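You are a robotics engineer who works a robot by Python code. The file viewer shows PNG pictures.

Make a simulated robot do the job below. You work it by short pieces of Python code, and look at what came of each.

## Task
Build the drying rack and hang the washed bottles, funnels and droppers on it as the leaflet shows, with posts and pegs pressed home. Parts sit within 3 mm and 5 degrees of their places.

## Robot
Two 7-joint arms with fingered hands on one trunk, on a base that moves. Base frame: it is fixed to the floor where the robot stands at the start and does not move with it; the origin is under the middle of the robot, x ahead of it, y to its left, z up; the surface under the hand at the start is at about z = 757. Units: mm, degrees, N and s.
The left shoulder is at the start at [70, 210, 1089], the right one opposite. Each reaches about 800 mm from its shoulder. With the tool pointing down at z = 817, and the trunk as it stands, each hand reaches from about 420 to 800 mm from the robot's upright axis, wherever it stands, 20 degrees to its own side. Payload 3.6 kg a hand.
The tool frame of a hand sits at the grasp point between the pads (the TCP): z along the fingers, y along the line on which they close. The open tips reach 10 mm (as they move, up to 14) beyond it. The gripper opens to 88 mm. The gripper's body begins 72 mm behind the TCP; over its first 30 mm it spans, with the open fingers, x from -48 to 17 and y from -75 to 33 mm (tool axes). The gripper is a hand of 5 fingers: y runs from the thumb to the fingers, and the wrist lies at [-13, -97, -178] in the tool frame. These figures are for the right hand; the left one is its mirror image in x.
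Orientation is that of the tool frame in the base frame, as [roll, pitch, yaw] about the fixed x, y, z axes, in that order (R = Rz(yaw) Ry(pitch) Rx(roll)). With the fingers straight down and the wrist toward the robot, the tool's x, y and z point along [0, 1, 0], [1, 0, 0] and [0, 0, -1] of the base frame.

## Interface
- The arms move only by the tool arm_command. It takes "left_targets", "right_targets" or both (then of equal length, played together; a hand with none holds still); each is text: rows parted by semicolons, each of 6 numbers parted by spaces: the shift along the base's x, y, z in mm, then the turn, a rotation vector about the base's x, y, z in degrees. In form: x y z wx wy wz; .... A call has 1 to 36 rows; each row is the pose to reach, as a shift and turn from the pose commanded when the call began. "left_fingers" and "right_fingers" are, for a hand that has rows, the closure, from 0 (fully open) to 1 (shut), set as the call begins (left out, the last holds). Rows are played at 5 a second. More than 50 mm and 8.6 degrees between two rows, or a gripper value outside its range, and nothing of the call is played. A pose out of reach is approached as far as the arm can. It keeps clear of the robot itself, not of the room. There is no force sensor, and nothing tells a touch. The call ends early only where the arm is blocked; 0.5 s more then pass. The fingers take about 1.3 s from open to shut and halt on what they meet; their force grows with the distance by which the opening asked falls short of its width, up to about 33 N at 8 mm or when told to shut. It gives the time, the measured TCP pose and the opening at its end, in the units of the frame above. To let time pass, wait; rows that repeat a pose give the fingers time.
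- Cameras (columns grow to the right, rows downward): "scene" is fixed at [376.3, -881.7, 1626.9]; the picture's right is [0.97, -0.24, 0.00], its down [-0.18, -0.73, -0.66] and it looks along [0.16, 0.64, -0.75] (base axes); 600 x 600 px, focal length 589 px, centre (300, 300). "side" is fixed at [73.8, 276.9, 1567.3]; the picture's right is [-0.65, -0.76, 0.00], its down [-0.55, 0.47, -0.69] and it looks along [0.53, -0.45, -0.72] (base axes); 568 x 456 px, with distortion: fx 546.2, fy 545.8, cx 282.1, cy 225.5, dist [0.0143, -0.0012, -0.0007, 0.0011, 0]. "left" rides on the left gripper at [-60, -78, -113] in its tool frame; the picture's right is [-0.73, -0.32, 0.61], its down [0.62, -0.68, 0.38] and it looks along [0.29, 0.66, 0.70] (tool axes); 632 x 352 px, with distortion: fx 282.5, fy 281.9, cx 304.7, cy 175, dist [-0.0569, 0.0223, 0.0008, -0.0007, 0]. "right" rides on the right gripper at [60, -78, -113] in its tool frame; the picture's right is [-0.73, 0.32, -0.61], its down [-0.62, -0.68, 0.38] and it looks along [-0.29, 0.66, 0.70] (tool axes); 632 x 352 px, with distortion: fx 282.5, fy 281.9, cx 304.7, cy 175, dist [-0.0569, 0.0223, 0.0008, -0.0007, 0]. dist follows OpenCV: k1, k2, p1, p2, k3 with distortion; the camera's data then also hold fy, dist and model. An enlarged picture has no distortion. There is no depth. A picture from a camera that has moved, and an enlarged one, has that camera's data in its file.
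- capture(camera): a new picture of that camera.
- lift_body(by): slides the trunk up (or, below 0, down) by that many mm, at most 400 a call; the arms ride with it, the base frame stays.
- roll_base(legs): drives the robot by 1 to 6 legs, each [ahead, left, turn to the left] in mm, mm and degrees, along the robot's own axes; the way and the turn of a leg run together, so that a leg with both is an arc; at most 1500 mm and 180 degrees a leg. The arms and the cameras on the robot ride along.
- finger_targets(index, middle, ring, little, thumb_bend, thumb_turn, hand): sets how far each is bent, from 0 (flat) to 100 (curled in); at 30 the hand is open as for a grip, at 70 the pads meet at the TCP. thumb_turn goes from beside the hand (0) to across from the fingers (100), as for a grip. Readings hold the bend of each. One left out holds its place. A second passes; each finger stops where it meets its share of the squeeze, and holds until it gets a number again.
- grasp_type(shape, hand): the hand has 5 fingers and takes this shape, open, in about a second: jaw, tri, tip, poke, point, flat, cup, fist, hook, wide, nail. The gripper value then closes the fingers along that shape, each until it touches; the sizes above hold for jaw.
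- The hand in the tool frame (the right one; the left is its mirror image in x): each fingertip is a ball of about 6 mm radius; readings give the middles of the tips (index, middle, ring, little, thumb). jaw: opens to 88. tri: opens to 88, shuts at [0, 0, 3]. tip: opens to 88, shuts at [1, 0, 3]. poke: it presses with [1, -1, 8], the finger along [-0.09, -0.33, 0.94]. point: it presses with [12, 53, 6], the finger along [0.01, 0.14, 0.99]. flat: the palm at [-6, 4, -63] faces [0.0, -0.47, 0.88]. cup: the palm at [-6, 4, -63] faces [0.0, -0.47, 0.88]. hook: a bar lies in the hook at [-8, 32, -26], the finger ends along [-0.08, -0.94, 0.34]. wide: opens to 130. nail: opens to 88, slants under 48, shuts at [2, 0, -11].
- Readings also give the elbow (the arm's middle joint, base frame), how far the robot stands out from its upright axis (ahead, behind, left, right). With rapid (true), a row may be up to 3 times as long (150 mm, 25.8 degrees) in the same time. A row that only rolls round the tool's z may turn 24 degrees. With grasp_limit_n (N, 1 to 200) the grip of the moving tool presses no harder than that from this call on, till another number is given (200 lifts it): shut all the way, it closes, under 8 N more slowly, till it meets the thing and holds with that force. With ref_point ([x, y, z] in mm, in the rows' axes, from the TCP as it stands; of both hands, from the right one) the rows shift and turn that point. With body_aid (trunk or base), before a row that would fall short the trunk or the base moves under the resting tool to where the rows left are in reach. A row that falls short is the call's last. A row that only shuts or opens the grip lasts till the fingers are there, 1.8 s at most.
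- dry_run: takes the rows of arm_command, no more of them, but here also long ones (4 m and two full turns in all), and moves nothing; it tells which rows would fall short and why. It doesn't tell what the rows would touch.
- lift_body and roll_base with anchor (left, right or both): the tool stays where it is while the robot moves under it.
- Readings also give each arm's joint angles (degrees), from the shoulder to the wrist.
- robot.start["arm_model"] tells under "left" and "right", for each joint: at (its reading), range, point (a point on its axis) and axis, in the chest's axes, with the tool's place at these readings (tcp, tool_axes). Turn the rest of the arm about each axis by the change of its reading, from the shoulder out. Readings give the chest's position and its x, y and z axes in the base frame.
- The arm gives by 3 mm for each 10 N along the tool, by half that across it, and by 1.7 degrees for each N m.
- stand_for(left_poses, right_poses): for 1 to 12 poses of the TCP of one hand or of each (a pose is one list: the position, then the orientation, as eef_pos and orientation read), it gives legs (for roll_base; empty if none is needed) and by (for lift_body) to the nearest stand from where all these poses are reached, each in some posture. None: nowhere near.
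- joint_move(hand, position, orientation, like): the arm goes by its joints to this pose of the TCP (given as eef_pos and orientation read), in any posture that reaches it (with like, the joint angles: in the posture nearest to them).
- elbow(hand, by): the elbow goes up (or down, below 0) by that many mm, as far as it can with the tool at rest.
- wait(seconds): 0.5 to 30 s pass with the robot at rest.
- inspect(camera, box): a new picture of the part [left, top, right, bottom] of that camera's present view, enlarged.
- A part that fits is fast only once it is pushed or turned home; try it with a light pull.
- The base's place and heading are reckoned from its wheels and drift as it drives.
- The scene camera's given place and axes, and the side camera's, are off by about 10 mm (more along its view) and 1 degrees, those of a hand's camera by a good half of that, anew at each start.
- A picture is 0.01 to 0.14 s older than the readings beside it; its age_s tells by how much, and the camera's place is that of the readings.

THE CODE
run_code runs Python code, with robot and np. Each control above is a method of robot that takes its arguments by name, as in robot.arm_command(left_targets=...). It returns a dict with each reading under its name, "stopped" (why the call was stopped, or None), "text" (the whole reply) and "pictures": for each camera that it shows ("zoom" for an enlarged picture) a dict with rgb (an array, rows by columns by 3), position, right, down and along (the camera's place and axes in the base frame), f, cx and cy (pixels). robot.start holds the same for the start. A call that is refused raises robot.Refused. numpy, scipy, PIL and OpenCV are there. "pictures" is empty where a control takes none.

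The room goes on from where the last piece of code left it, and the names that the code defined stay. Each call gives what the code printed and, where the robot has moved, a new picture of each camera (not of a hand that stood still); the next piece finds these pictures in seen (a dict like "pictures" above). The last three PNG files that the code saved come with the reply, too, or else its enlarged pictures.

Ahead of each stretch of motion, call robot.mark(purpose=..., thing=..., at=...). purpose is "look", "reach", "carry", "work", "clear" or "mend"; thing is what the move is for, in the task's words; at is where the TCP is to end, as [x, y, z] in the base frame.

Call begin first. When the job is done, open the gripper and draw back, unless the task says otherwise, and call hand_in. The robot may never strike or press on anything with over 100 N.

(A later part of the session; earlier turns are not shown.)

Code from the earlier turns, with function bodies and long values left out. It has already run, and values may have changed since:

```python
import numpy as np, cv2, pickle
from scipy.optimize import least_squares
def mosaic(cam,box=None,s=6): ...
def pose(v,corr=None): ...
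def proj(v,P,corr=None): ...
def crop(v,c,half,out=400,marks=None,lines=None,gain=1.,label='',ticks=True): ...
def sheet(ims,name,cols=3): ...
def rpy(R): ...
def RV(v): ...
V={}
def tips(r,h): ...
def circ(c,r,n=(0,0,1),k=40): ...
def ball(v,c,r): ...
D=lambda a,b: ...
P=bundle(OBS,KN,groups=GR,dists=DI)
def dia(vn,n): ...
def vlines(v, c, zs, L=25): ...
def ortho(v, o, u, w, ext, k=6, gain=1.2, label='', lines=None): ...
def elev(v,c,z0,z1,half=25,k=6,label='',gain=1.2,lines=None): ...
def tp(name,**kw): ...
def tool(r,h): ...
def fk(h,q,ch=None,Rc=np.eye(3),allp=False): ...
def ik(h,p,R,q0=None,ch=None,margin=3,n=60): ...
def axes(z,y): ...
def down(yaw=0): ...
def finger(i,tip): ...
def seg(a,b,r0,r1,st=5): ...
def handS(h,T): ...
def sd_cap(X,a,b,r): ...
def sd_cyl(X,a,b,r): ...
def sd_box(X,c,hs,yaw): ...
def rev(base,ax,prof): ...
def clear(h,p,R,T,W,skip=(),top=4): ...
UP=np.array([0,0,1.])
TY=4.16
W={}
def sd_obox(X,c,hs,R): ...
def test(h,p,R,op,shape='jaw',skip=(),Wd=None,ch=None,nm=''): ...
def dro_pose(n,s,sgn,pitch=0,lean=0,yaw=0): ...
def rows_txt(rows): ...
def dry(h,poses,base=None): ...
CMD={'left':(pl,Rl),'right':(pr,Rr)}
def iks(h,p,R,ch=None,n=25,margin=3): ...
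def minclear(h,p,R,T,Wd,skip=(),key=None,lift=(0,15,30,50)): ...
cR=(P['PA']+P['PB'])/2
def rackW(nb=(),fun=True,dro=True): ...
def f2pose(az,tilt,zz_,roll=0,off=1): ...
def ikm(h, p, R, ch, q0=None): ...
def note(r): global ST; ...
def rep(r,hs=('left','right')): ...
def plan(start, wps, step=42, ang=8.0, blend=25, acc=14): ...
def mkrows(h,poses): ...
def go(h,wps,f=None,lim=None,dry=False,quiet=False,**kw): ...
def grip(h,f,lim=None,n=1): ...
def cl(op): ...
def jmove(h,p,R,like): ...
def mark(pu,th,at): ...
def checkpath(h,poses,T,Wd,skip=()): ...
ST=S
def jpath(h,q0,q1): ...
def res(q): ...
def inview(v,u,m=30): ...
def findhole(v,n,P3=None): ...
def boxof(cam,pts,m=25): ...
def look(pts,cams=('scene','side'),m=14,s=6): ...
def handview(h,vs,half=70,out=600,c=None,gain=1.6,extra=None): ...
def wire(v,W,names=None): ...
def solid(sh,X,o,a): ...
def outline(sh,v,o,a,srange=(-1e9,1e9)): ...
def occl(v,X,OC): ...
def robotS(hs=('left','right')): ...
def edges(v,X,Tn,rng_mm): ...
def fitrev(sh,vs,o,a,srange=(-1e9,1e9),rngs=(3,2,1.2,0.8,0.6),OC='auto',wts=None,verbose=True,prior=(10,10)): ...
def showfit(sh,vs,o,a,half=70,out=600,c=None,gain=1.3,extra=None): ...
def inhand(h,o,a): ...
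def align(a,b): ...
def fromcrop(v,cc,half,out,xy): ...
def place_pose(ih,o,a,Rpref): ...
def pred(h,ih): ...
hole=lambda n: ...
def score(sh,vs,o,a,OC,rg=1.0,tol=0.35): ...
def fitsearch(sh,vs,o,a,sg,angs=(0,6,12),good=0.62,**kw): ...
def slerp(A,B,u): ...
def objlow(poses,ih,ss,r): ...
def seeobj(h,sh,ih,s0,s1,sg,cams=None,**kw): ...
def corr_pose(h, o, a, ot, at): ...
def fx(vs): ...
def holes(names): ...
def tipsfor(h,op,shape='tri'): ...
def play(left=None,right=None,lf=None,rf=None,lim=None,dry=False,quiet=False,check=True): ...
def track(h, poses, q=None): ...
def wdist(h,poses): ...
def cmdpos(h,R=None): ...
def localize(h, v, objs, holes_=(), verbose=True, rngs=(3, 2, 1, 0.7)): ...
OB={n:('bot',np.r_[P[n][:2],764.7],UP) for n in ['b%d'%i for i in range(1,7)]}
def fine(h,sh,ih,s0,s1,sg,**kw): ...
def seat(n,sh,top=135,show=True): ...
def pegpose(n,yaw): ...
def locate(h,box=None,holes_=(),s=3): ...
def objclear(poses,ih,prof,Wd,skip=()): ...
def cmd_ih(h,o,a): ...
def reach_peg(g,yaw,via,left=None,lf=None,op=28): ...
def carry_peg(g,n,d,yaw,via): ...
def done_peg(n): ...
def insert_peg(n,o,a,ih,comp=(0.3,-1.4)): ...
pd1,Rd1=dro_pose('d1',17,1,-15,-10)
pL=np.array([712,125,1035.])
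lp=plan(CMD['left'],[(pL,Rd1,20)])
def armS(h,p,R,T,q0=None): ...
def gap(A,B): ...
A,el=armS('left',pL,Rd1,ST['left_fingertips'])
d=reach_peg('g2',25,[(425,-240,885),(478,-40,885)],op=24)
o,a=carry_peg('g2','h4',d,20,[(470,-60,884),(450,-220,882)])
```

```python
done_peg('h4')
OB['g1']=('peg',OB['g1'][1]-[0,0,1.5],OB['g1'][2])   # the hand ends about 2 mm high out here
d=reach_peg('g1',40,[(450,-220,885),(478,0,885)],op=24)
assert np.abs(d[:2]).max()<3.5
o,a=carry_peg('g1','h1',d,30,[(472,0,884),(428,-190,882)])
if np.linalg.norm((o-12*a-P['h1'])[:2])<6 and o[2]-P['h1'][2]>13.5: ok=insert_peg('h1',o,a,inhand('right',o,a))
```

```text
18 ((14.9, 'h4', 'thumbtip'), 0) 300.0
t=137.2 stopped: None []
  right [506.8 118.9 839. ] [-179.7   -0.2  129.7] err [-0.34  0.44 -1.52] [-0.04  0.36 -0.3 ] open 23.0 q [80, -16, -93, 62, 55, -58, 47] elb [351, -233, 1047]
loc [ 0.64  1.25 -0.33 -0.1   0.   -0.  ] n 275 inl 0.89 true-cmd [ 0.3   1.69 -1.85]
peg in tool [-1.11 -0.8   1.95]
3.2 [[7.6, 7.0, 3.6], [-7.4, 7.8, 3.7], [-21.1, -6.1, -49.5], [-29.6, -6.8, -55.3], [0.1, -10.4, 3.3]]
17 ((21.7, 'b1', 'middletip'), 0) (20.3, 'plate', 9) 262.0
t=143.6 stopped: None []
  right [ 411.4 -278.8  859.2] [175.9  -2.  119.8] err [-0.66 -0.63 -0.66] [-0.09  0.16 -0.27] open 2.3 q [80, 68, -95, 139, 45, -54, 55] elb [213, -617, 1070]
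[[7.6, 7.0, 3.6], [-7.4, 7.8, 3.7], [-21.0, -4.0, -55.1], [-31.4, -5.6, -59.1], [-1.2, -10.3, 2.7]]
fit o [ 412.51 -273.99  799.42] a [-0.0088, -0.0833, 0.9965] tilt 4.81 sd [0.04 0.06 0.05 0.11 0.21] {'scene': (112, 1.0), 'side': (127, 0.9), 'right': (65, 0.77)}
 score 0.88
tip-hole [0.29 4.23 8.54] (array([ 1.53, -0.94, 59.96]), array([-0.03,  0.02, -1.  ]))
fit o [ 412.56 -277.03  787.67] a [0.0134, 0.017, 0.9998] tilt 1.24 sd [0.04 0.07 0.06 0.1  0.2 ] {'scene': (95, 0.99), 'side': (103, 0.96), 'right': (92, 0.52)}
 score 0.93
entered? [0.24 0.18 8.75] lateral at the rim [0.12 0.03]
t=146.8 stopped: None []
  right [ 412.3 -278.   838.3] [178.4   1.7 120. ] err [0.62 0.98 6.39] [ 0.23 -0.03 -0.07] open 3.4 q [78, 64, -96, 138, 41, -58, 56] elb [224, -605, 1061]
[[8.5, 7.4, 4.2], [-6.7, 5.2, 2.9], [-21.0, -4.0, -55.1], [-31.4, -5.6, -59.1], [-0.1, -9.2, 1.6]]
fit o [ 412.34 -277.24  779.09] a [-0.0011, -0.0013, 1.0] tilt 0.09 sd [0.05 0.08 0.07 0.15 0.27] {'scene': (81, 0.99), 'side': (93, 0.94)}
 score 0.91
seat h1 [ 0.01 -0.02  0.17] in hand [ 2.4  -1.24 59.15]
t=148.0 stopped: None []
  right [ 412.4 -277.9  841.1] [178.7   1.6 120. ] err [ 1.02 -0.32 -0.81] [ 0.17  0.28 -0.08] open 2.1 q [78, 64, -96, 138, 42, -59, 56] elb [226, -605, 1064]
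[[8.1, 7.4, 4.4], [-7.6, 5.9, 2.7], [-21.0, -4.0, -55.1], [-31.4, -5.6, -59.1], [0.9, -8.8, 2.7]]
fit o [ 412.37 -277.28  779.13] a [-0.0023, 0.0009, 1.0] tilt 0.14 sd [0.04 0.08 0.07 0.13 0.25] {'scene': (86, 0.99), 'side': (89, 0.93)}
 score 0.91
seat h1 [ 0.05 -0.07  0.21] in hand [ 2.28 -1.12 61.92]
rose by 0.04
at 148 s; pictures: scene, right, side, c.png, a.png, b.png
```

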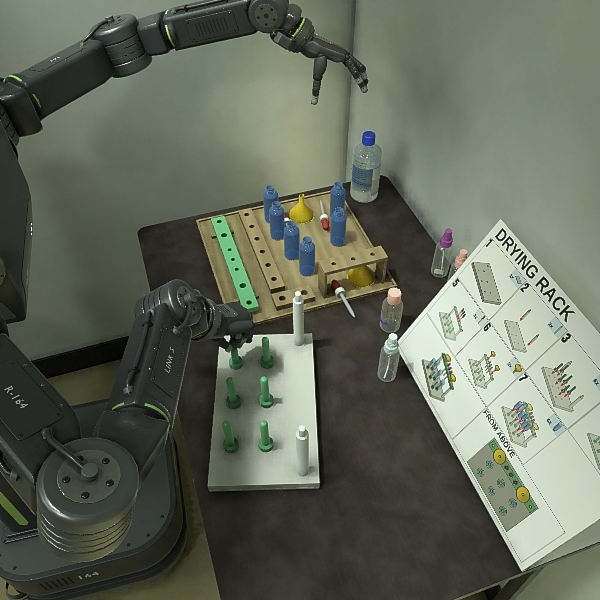

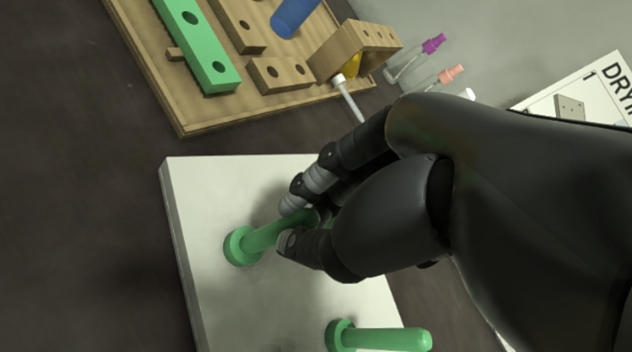

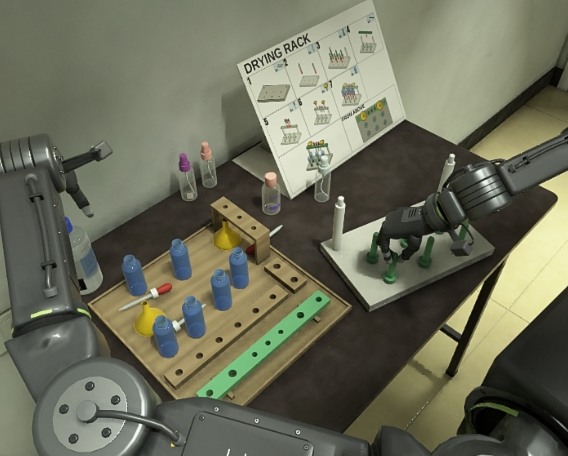

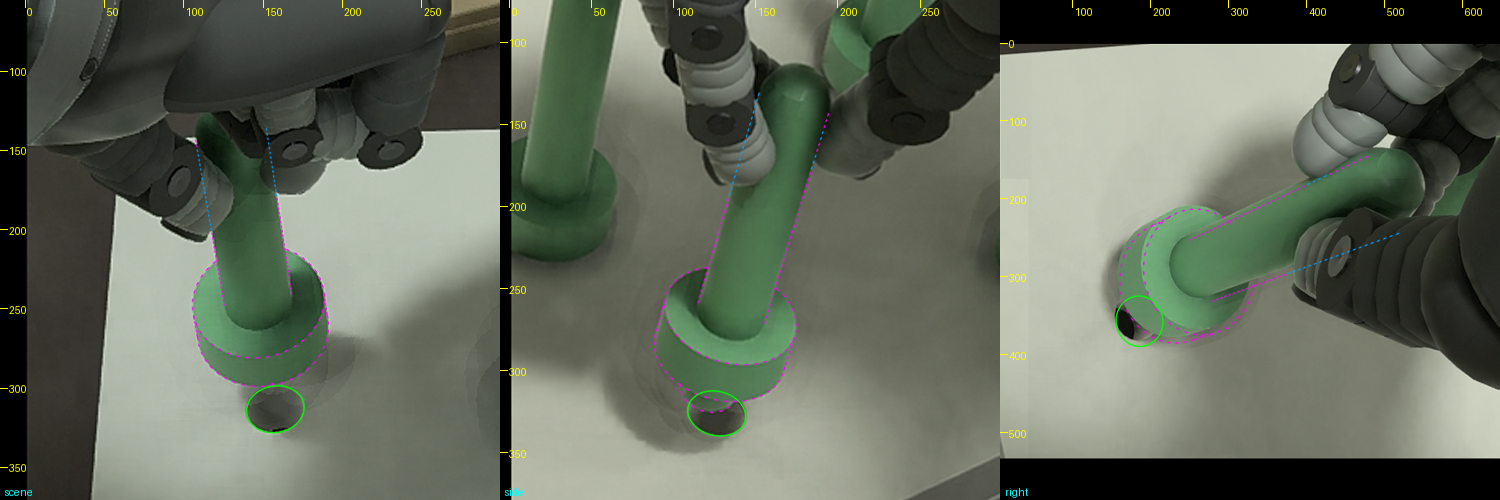

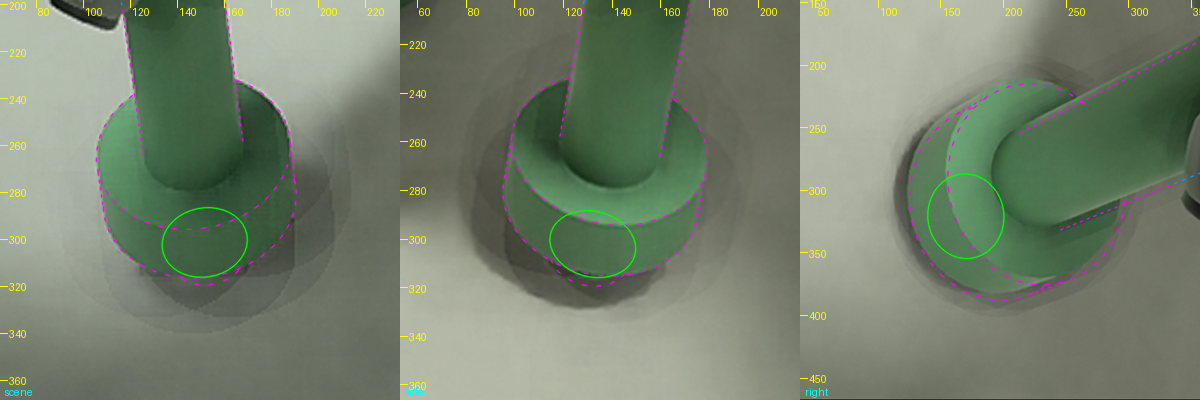

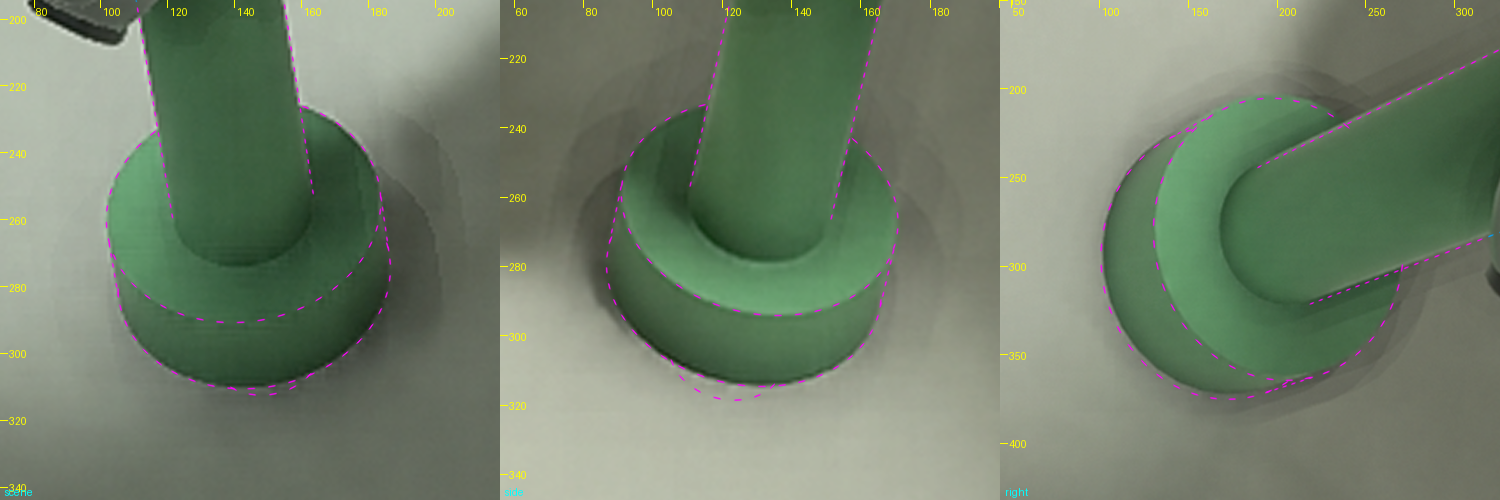

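```python
done_peg('h1')
RAIL=dict(w=15.,L=140.,t=12.)
def rail_outline(v,c,R):
    cam=R.T@(pose(v)[0]-c); w,L,t=RAIL['w'],RAIL['L'],RAIL['t']; X=[];T=[]
    def line(a,b):
        a=np.array(a,float);b=np.array(b,float); n=max(3,int(np.linalg.norm(b-a)/3))
        for u in (np.arange(n)+.5)/n: X.append(a+(b-a)*u); T.append((b-a)/np.linalg.norm(b-a))
    for s in(-1,1):
        line([s*w,-L,0],[s*w,L,0]); line([-w,s*L,0],[w,s*L,0])
        if cam[0]*s>w: line([s*w,-L,-t],[s*w,L,-t])
        if cam[1]*s>L: line([-w,s*L,-t],[w,s*L,-t])
    for y,d in((-125,11.3),(-78,13.5),(-30,9.1),(0,9.1),(30,9.1),(78,13.5),(125,11.3)):
        for an in np.linspace(0,2*np.pi,20,endpoint=False): X.append([d/2*np.cos(an),y+d/2*np.sin(an),0]); T.append([-np.sin(an),np.cos(an),0])
    return np.array(X)@R.T+c,np.array(T)@R.T
def fitrail(vs,c,R,rngs=(4,3,2,1.2,0.8,0.6),OC='auto',verbose=True):
    OC=robotS() if isinstance(OC,str) else OC; c=np.array(c,float)
    for rg in rngs:
        D=[]
        for k,v in vs.items():
            X,Tn=rail_outline(v,c,R); m=~occl(v,X,OC); X,Tn=X[m],Tn[m]; e,n,sc,ok=edges(v,X,Tn,rg); D.append((v,X[ok],e[ok],n[ok],sc[ok],k))
        f=lambda x:[((proj(v,(X-c)@RV(x[3:]).T+c+x[:3])-e)*n).sum(1)/sc for v,X,e,n,sc,k in D]
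        s=least_squares(lambda x:np.r_[np.concatenate(f(x)),x*0.02],np.zeros(6),loss='cauchy',f_scale=max(.15,rg/5)); rr=f(s.x); c=c+s.x[:3]; R=RV(s.x[3:])@R
    inl={d[5]:(len(r),round(float(np.mean(np.abs(r)<.3)),2)) for d,r in zip(D,rr)}
    if verbose: print('rail c',c,'rpy',rpy(R),inl)
    return c,R,sum(a*b for a,b in inl.values())
def showrail(vs,c,R,cc,half,out=500,extra=None):
    ims=[]
    for k,v in vs.items():
        X,Tn=rail_outline(v,c,R); L=[proj(v,np.array([x-t*.4,x+t*.4])) for x,t in zip(X,Tn)]+(extra(v) if extra else [])
        pp,RR,f=pose(v); z=(cc-pp)@RR[:,2]; ims.append(crop(v,proj(v,cc),half*f/z,out,lines=L,gain=1.2,label=k))
    return ims
c0=(P['r1']+P['r7'])/2; vs=look([P['r1']-[0,20,0],P['r7']+[0,20,0]],m=18); vs['side0']=V['sd0']
cr,Rr_,_=fitrail(vs,c0,RV([0,0,TY]),OC=None)
sheet(showrail(vs,cr,Rr_,P['r1'],25)+showrail(vs,cr,Rr_,P['r7'],25),'a.png')
```

```text
rail c [452.61 -20.61 785.27] rpy [ 0.02 -0.09  4.16] {'scene': (431, 0.99), 'side': (421, 1.0), 'side0': (449, 1.0)}
at 148 s; pictures: a.png
```

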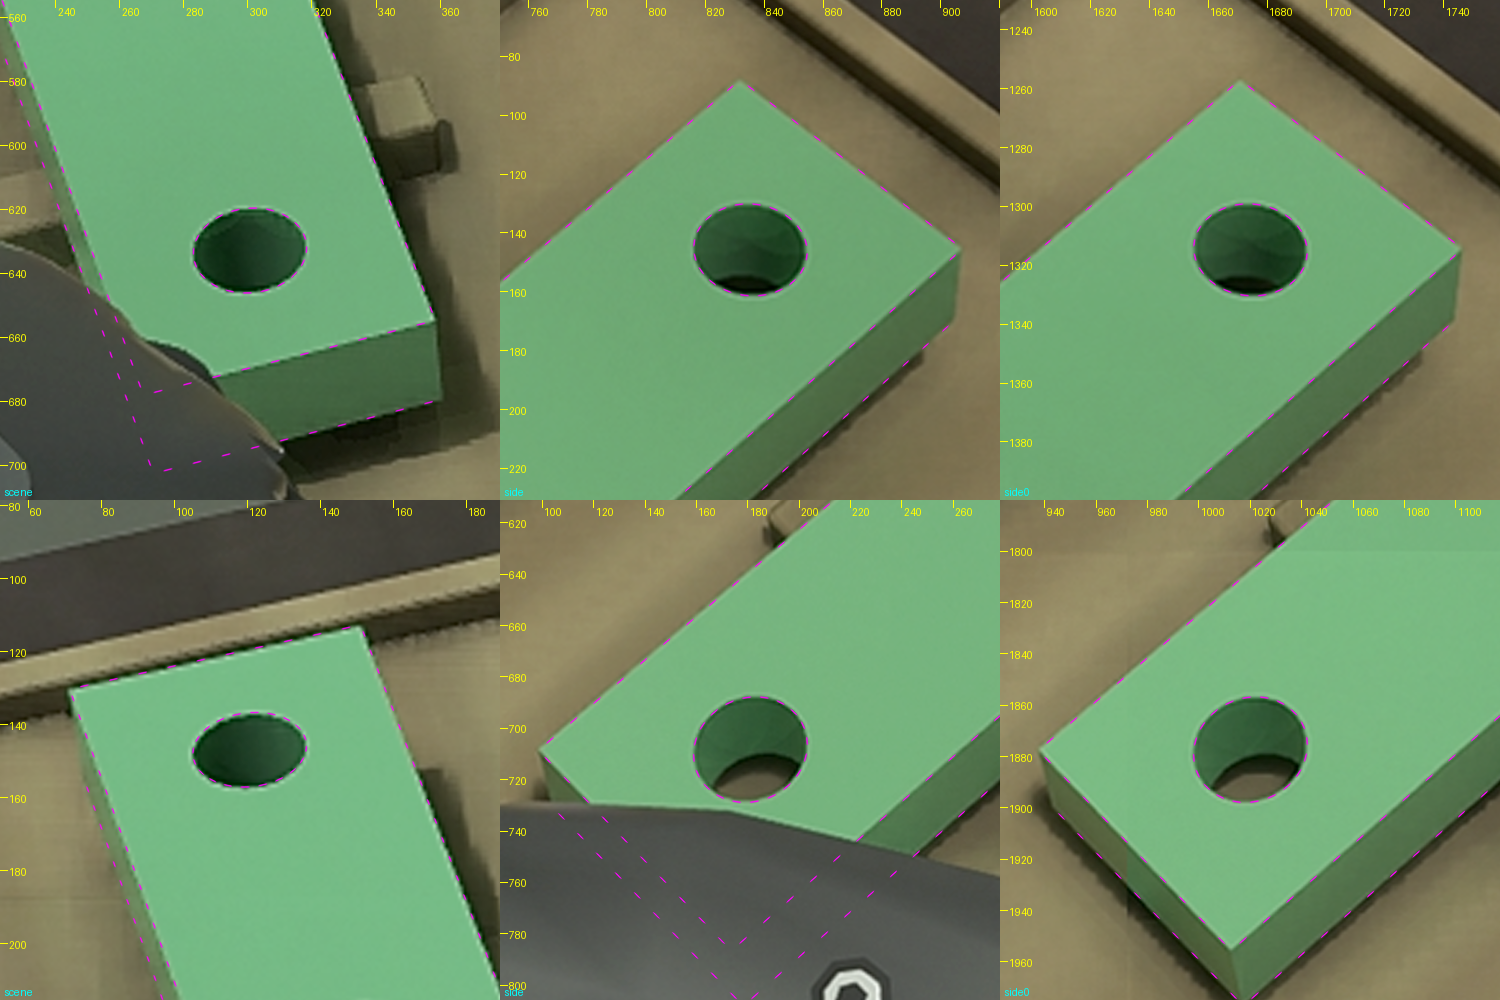

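```python
Rg=down(TY); pg=cr-[0,0,6]-Rg@[0.2,0,3.0]; p0,R0=CMD['right']
poses=[(p0,R0)]+plan(CMD['right'],[(p0+[3,3,34],R0,25,16),(np.array([440,-150,872.]),slerp(R0,Rg,.4),42,60),(pg+[0,-4,40],Rg,42,20),(pg+[0,0,4],Rg,12)])
print(len(poses),checkpath('right',poses[2:],tipsfor('right',46),W,['rail']),wdist('right',poses).min())
mark('reach','rail',pg)
r=play(right=poses,rf=cl(46)); print(r['right_fingertips'])
v=mosaic('right',[0,0,420,352],3); w,pt,Rt=localize('right',v,list(OB.values()),['r5','r6','r7'])
d=Rt.T@(cr-[0,0,6]-pt); print('rail centre in tool',d)
vs=look([pg+[0,0,60],pg-[0,0,20],pg+[40,0,0],pg-[40,0,0]]); vs['right']=w
sheet(handview('right',vs,45,500,c=pg+[0,0,5]),'a.png')
```

```text
14 ((11.1, 'tray', 'indextip'), 11) 265.0
t=153.3 stopped: None []
  right [452.5 -19.8 785.9] [-179.9   -0.1   94. ] err [-0.12  1.01 -0.37] [ 0.09  0.11 -0.16] open 46.5 q [89, -2, -114, 98, 48, -76, 109] elb [372, -308, 1081]
[[7.5, 28.1, 2.9], [-6.8, 28.8, 3.9], [-21.0, -6.3, -47.2], [-30.4, -7.0, -51.6], [0.5, -30.0, 2.8]]
loc [ 0.02 -0.46  0.89  0.01 -0.18  0.17] n 398 inl 0.91 true-cmd [-0.11  0.55  0.52]
rail centre in tool [-0.37  0.05  7.52]
at 153 s; pictures: scene, right, side, a.png
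```

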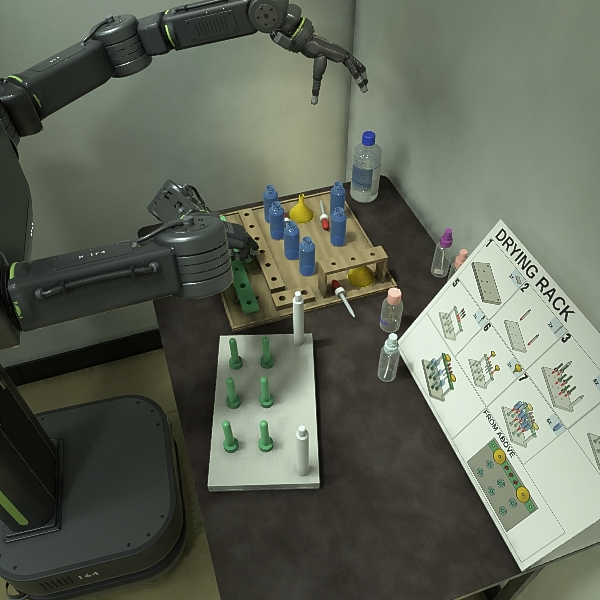

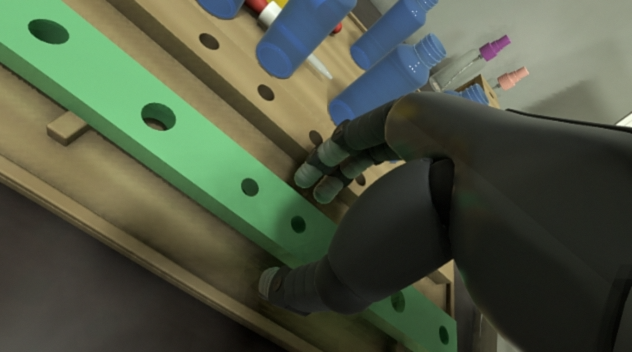

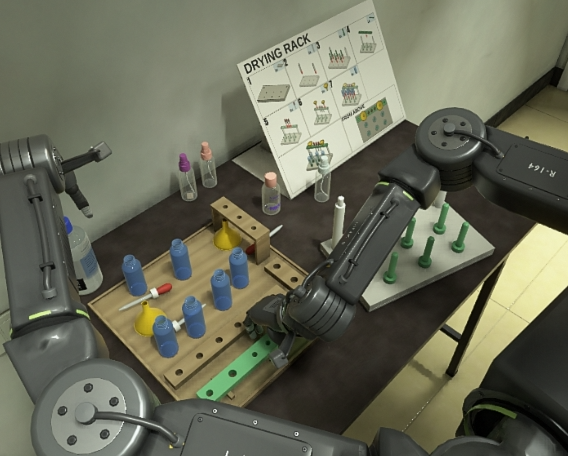

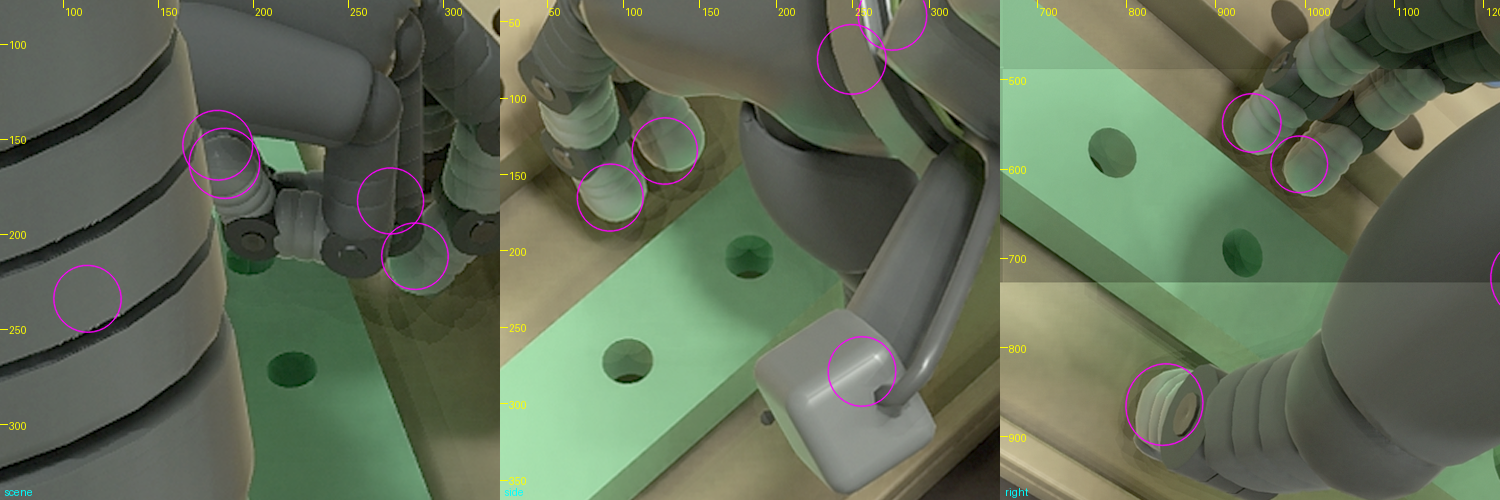

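```python
p0,R0=CMD['right']; p1=p0+R0@[-0.5,0,4.7]
play(right=[(p0+(p1-p0)*.7,R0),(p1,R0)],quiet=True)
r=grip('right',1,lim=14); print(r['right_fingertips'])
W.pop('rail'); mark('carry','rail',cR+[0,0,125])
r=go('right',[(p1+[0,0,15],R0,10),(p1+[8,-15,95],R0,30)]); print(r['right_fingertips'])
c_=cr+[8,-15,95]
vs=look([c_+[10,-145,0],c_+[-10,145,0]],m=20); c,R,_=fitrail(vs,c_,Rr_,rngs=(7,5,3,2,1.2,.8,.6))
sheet(showrail(vs,c,R,c,150,700),'a.png')
```

```text
t=155.4 stopped: None []
  right [452.3 -21.1 781.9] [-179.9   -0.1   94. ] err [-0.36  0.21  0.33] [ 0.09  0.11 -0.16] open 25.3 q [89, -2, -114, 98, 47, -75, 110] elb [374, -308, 1081]
[[6.3, 18.4, 2.6], [-7.1, 17.7, 2.1], [-21.1, -6.0, -49.4], [-30.2, -6.2, -54.2], [0.1, -18.9, 1.7]]
t=157.4 stopped: None []
  right [461.6 -35.4 876.2] [-179.9   -0.1   94. ] err [ 0.94  0.91 -0.37] [ 0.09  0.11 -0.16] open 23.4 q [107, 1, -113, 104, 62, -72, 108] elb [367, -320, 1175]
[[6.3, 18.4, 2.6], [-7.6, 18.1, 3.2], [-20.5, -4.6, -55.1], [-30.3, -5.2, -58.8], [0.3, -20.3, 1.6]]
rail c [461.15 -35.99 880.5 ] rpy [-0.74  0.8   3.6 ] {'scene': (229, 1.0), 'side': (207, 0.99)}
at 158 s; pictures: scene, right, side, a.png
```

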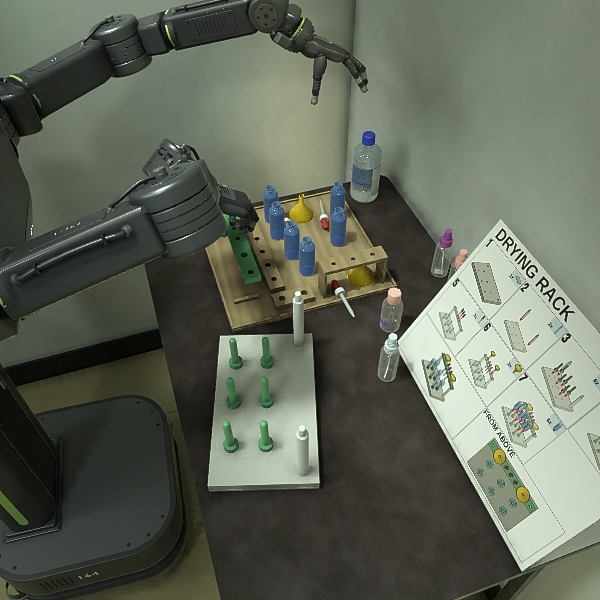

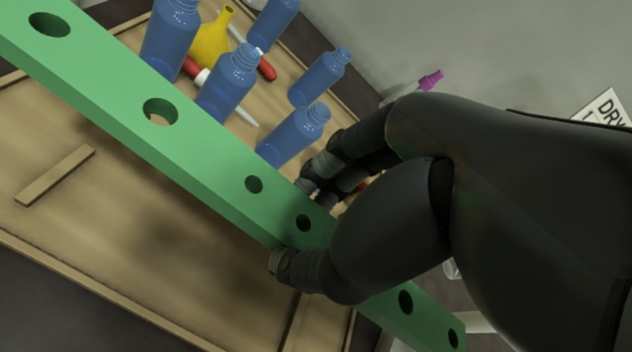

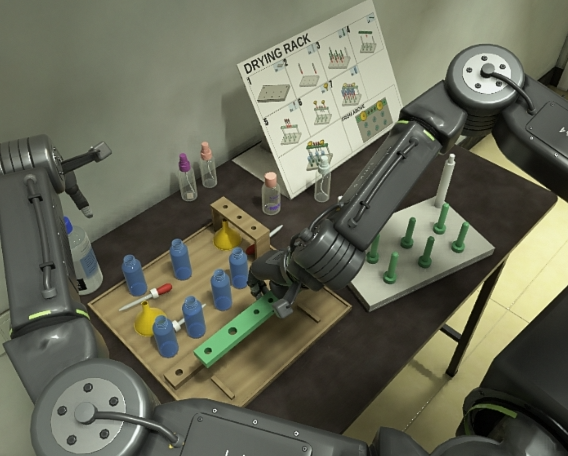

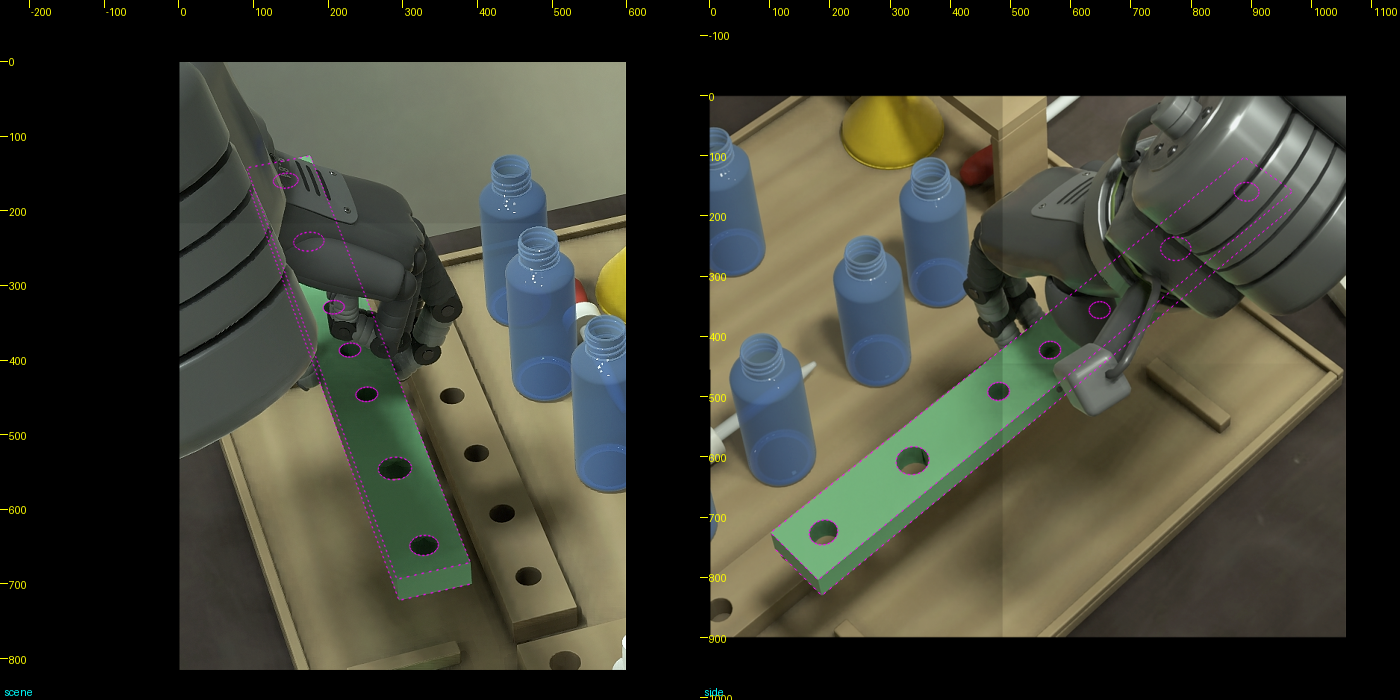

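```python
TOP={}
for n in('PA','PB'):
    v_=look([P[n],P[n]+135*UP]); o,a=fitrev('post',v_,P[n],UP,srange=(0,140)); TOP[n]=o+a*133.4; OB[n]=('post',o,a)
print(TOP,np.linalg.norm(TOP['PA']-TOP['PB']))
cT=(TOP['PA']+TOP['PB'])/2; tt=TOP['PA']-TOP['PB']; RT_=RV([0,0,np.degrees(np.arctan2(-tt[0],tt[1]))])
def rail_corr(c,R,ct,Rt):
    A=Rt@R.T; pc,Rc=CMD['right']; return ct+A@(pc-c),A@Rc
pT,RT=rail_corr(c,R,cT+[0,0,17.5],RT_); p0,R0=CMD['right']
poses=plan(CMD['right'],[(np.array([470,-110,942.]),slerp(R0,RT,.15),38,45),(pT+[0,15,16],RT,38,18),(pT,RT,8)],acc=11)
ihr=(R0.T@(c-p0),R0.T@R); pts=np.array([[x,y,-12] for x in(-15,15) for y in np.arange(-140,141,7)])
print(len(poses),[min(f((p+Rr@ihr[0])+pts@(Rr@ihr[1]).T,*a_).min() for n in W for f,a_ in W[n]).round() for p,Rr in poses],wdist('right',poses).min())
r=play(right=poses); print(r['right_fingertips'])
def seerail(c,R,rngs=(5,3,2,1.2,.8,.6)):
    vs=look([c+R@[0,-145,0],c+R@[0,145,0],c+R@[0,-145,-30],c+R@[0,145,-30]],m=16); c,R,_=fitrail(vs,c,R,rngs=rngs)
    for n,y in(('PA',125),('PB',-125)): print(n,'hole bottom - post top',c+R@[0,y,-12]-TOP[n])
    sheet(showrail(vs,c,R,TOP['PA'],28,400)+showrail(vs,c,R,TOP['PB'],28,400),'a.png',4); return vs,c,R
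vs,c,R=seerail(cT+[0,0,17.5],RT_)
```

```text
fit o [ 531.75 -257.99  779.1 ] a [-0.001, -0.0015, 1.0] tilt 0.10 sd [0.29 1.23 1.67 0.05 0.16] {'scene': (219, 1.0)}
fit o [ 475.74 -502.13  779.52] a [-0.0001, -0.0003, 1.0] tilt 0.02 sd [0.03 0.06 0.17 0.03 0.07] {'scene': (225, 0.98), 'side': (62, 0.92)}
{'PA': array([ 531.61, -258.2 ,  912.5 ]), 'PB': array([ 475.72, -502.17,  912.92])} 250.2975738158368
15 [np.float64(81.0), np.float64(69.0), np.float64(53.0), np.float64(42.0), np.float64(44.0), np.float64(42.0), np.float64(37.0), np.float64(31.0), np.float64(24.0), np.float64(21.0), np.float64(21.0), np.float64(20.0), np.float64(17.0), np.float64(13.0), np.float64(11.0)] 327.0
t=162.4 stopped: None []
  right [ 502.4 -379.9  926.2] [179.1  -0.9  77.6] err [-0.76  0.41 -0.07] [ 0.14 -0.13 -0.06] open 22.5 q [123, 60, -127, 124, 60, -65, 85] elb [226, -595, 1175]
[[6.7, 16.7, 3.2], [-7.9, 17.1, 3.3], [-20.5, -4.6, -55.1], [-31.9, -3.8, -59.1], [-0.6, -20.3, 3.1]]
rail c [ 501.37 -380.11  930.26] rpy [  0.2   -1.15 -11.71] {'scene': (224, 0.99), 'side': (321, 0.98)}
PA hole bottom - post top [-4.64  0.48  6.2 ]
PB hole bottom - post top [ 0.53 -0.35  4.9 ]
at 162 s; pictures: scene, right, side, a.png
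```

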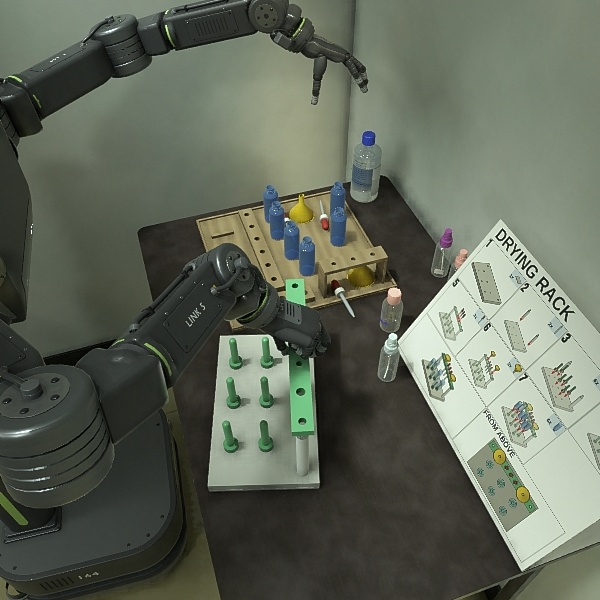

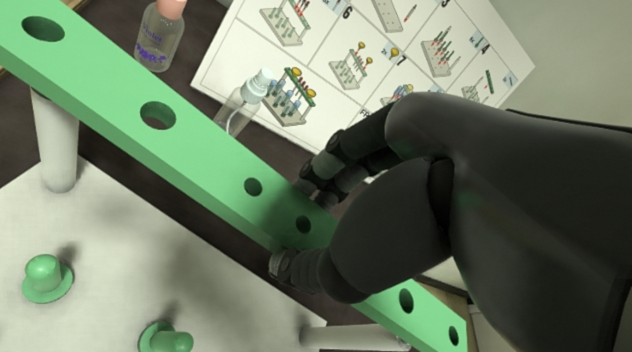

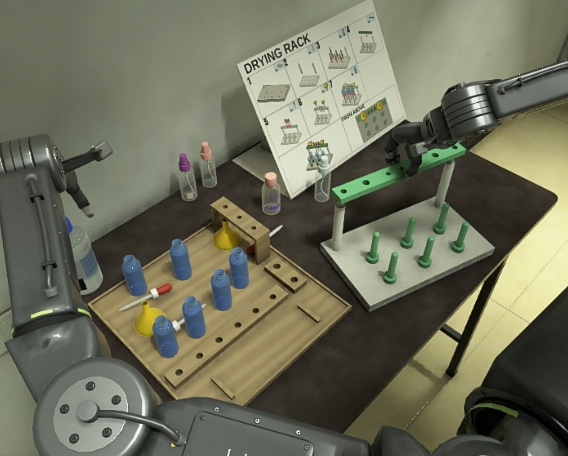

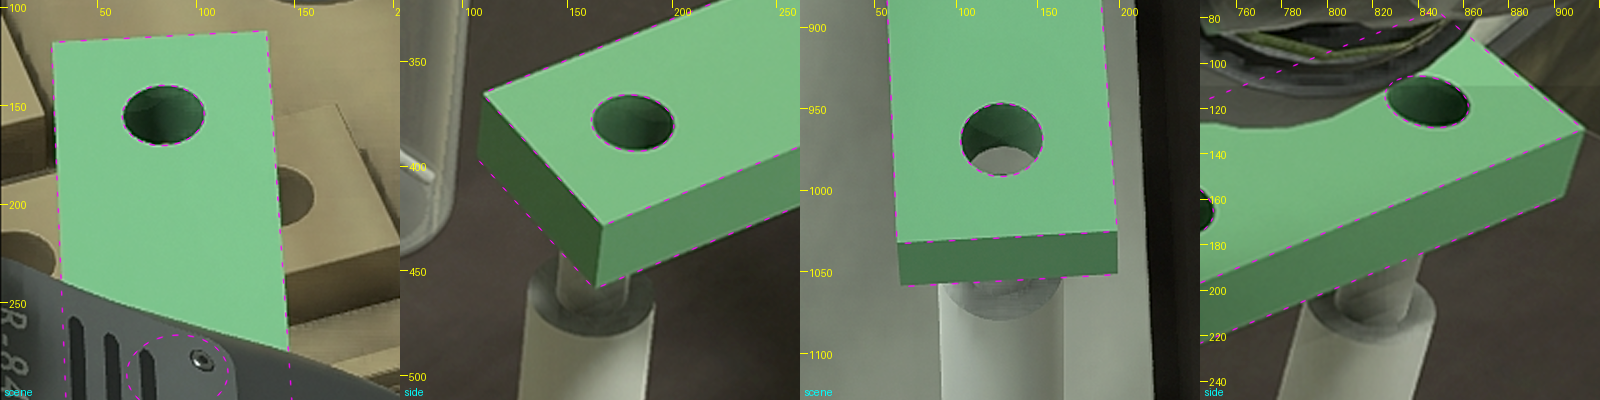

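```python
TOP['PA']=np.array([531.57,-258.45,912.7]); TOP['PB'][2]=912.7
cT=(TOP['PA']+TOP['PB'])/2; tt=TOP['PA']-TOP['PB']; RT_=RV([0,0,np.degrees(np.arctan2(-tt[0],tt[1]))])
p1,R1=rail_corr(c,R,cT+[0,0,12],RT_)
mark('work','rail',p1-[0,0,18])
r=play(right=[(p1+[0,0,z],R1) for z in (4.5,3,1.8,0.3,-1.5,-3.5)]); print(r['right_fingertips'])
vs,c,R=seerail(cT+[0,0,9.5],RT_)
```

```text
t=163.9 stopped: None []
  right [ 505.4 -380.9  917.5] [-179.6   -0.4   76.4] err [ 0.04 -0.35  0.32] [-0.11  0.08 -0.05] open 22.5 q [122, 58, -127, 123, 60, -65, 85] elb [233, -593, 1177]
[[6.7, 16.7, 3.2], [-7.9, 17.1, 3.3], [-20.5, -4.6, -55.1], [-31.9, -3.8, -59.1], [-0.6, -20.3, 3.1]]
rail c [ 504.23 -380.74  921.3 ] rpy [ -0.46   0.05 -12.87] {'scene': (222, 0.99), 'side': (322, 0.99)}
PA hole bottom - post top [ 0.48 -0.53 -4.4 ]
PB hole bottom - post top [ 0.63 -0.52 -2.39]
at 164 s; pictures: scene, right, side, a.png
```

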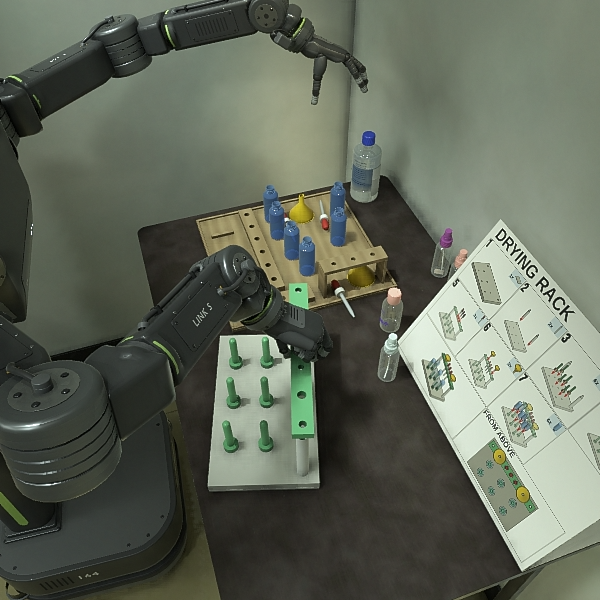

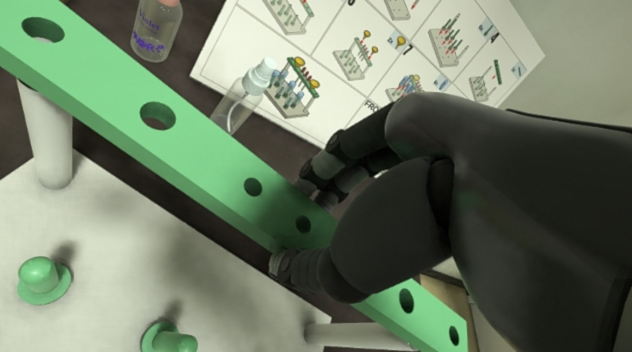

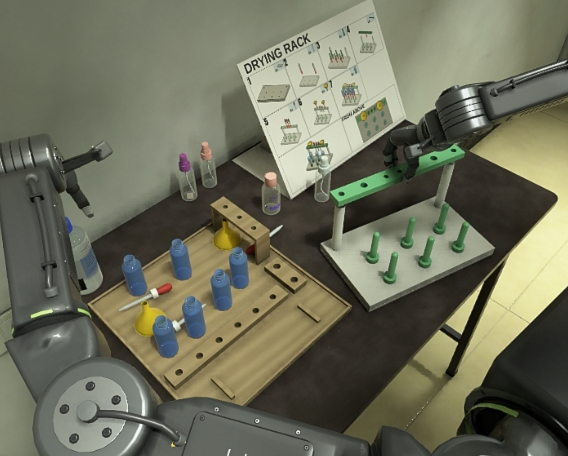

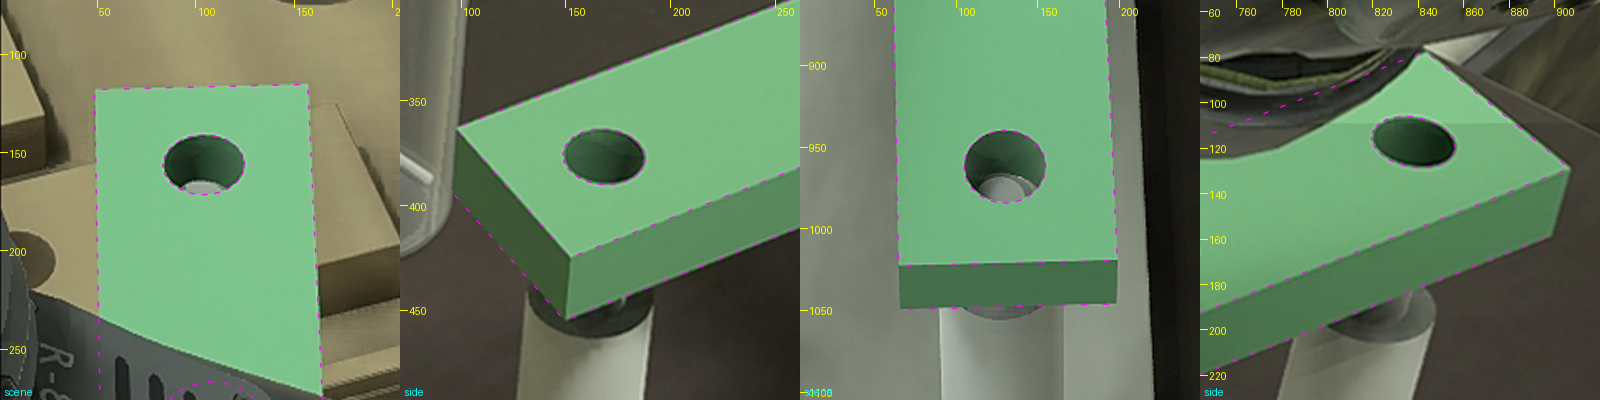

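```python
p2,R2=rail_corr(c,R,cT+[0,0,-6.4],RT_)
r=play(right=[(p2+[0,0,z],R2) for z in (13,10,7,4,1,-2,-4.5,-4.5)]); print(r['right_fingertips'])
vs,c,R=seerail(cT+[0,0,-6.4],RT_)
```

```text
t=165.6 stopped: None []
  right [ 505.4 -379.7  901.4] [-179.8   -0.9   76.5] err [0.62 0.39 3.72] [-0.1  -0.08  0.08] open 22.9 q [115, 60, -123, 123, 56, -66, 86] elb [232, -596, 1157]
[[6.7, 16.7, 3.2], [-7.9, 17.1, 3.3], [-20.5, -4.6, -55.1], [-31.9, -3.8, -59.1], [-0.6, -20.3, 3.1]]
rail c [ 503.83 -380.04  906.34] rpy [  0.06  -0.03 -12.82] {'scene': (215, 1.0), 'side': (311, 0.99)}
PA hole bottom - post top [  0.01   0.3  -18.24]
PB hole bottom - post top [  0.37   0.26 -18.49]
at 166 s; pictures: scene, right, side, a.png
```

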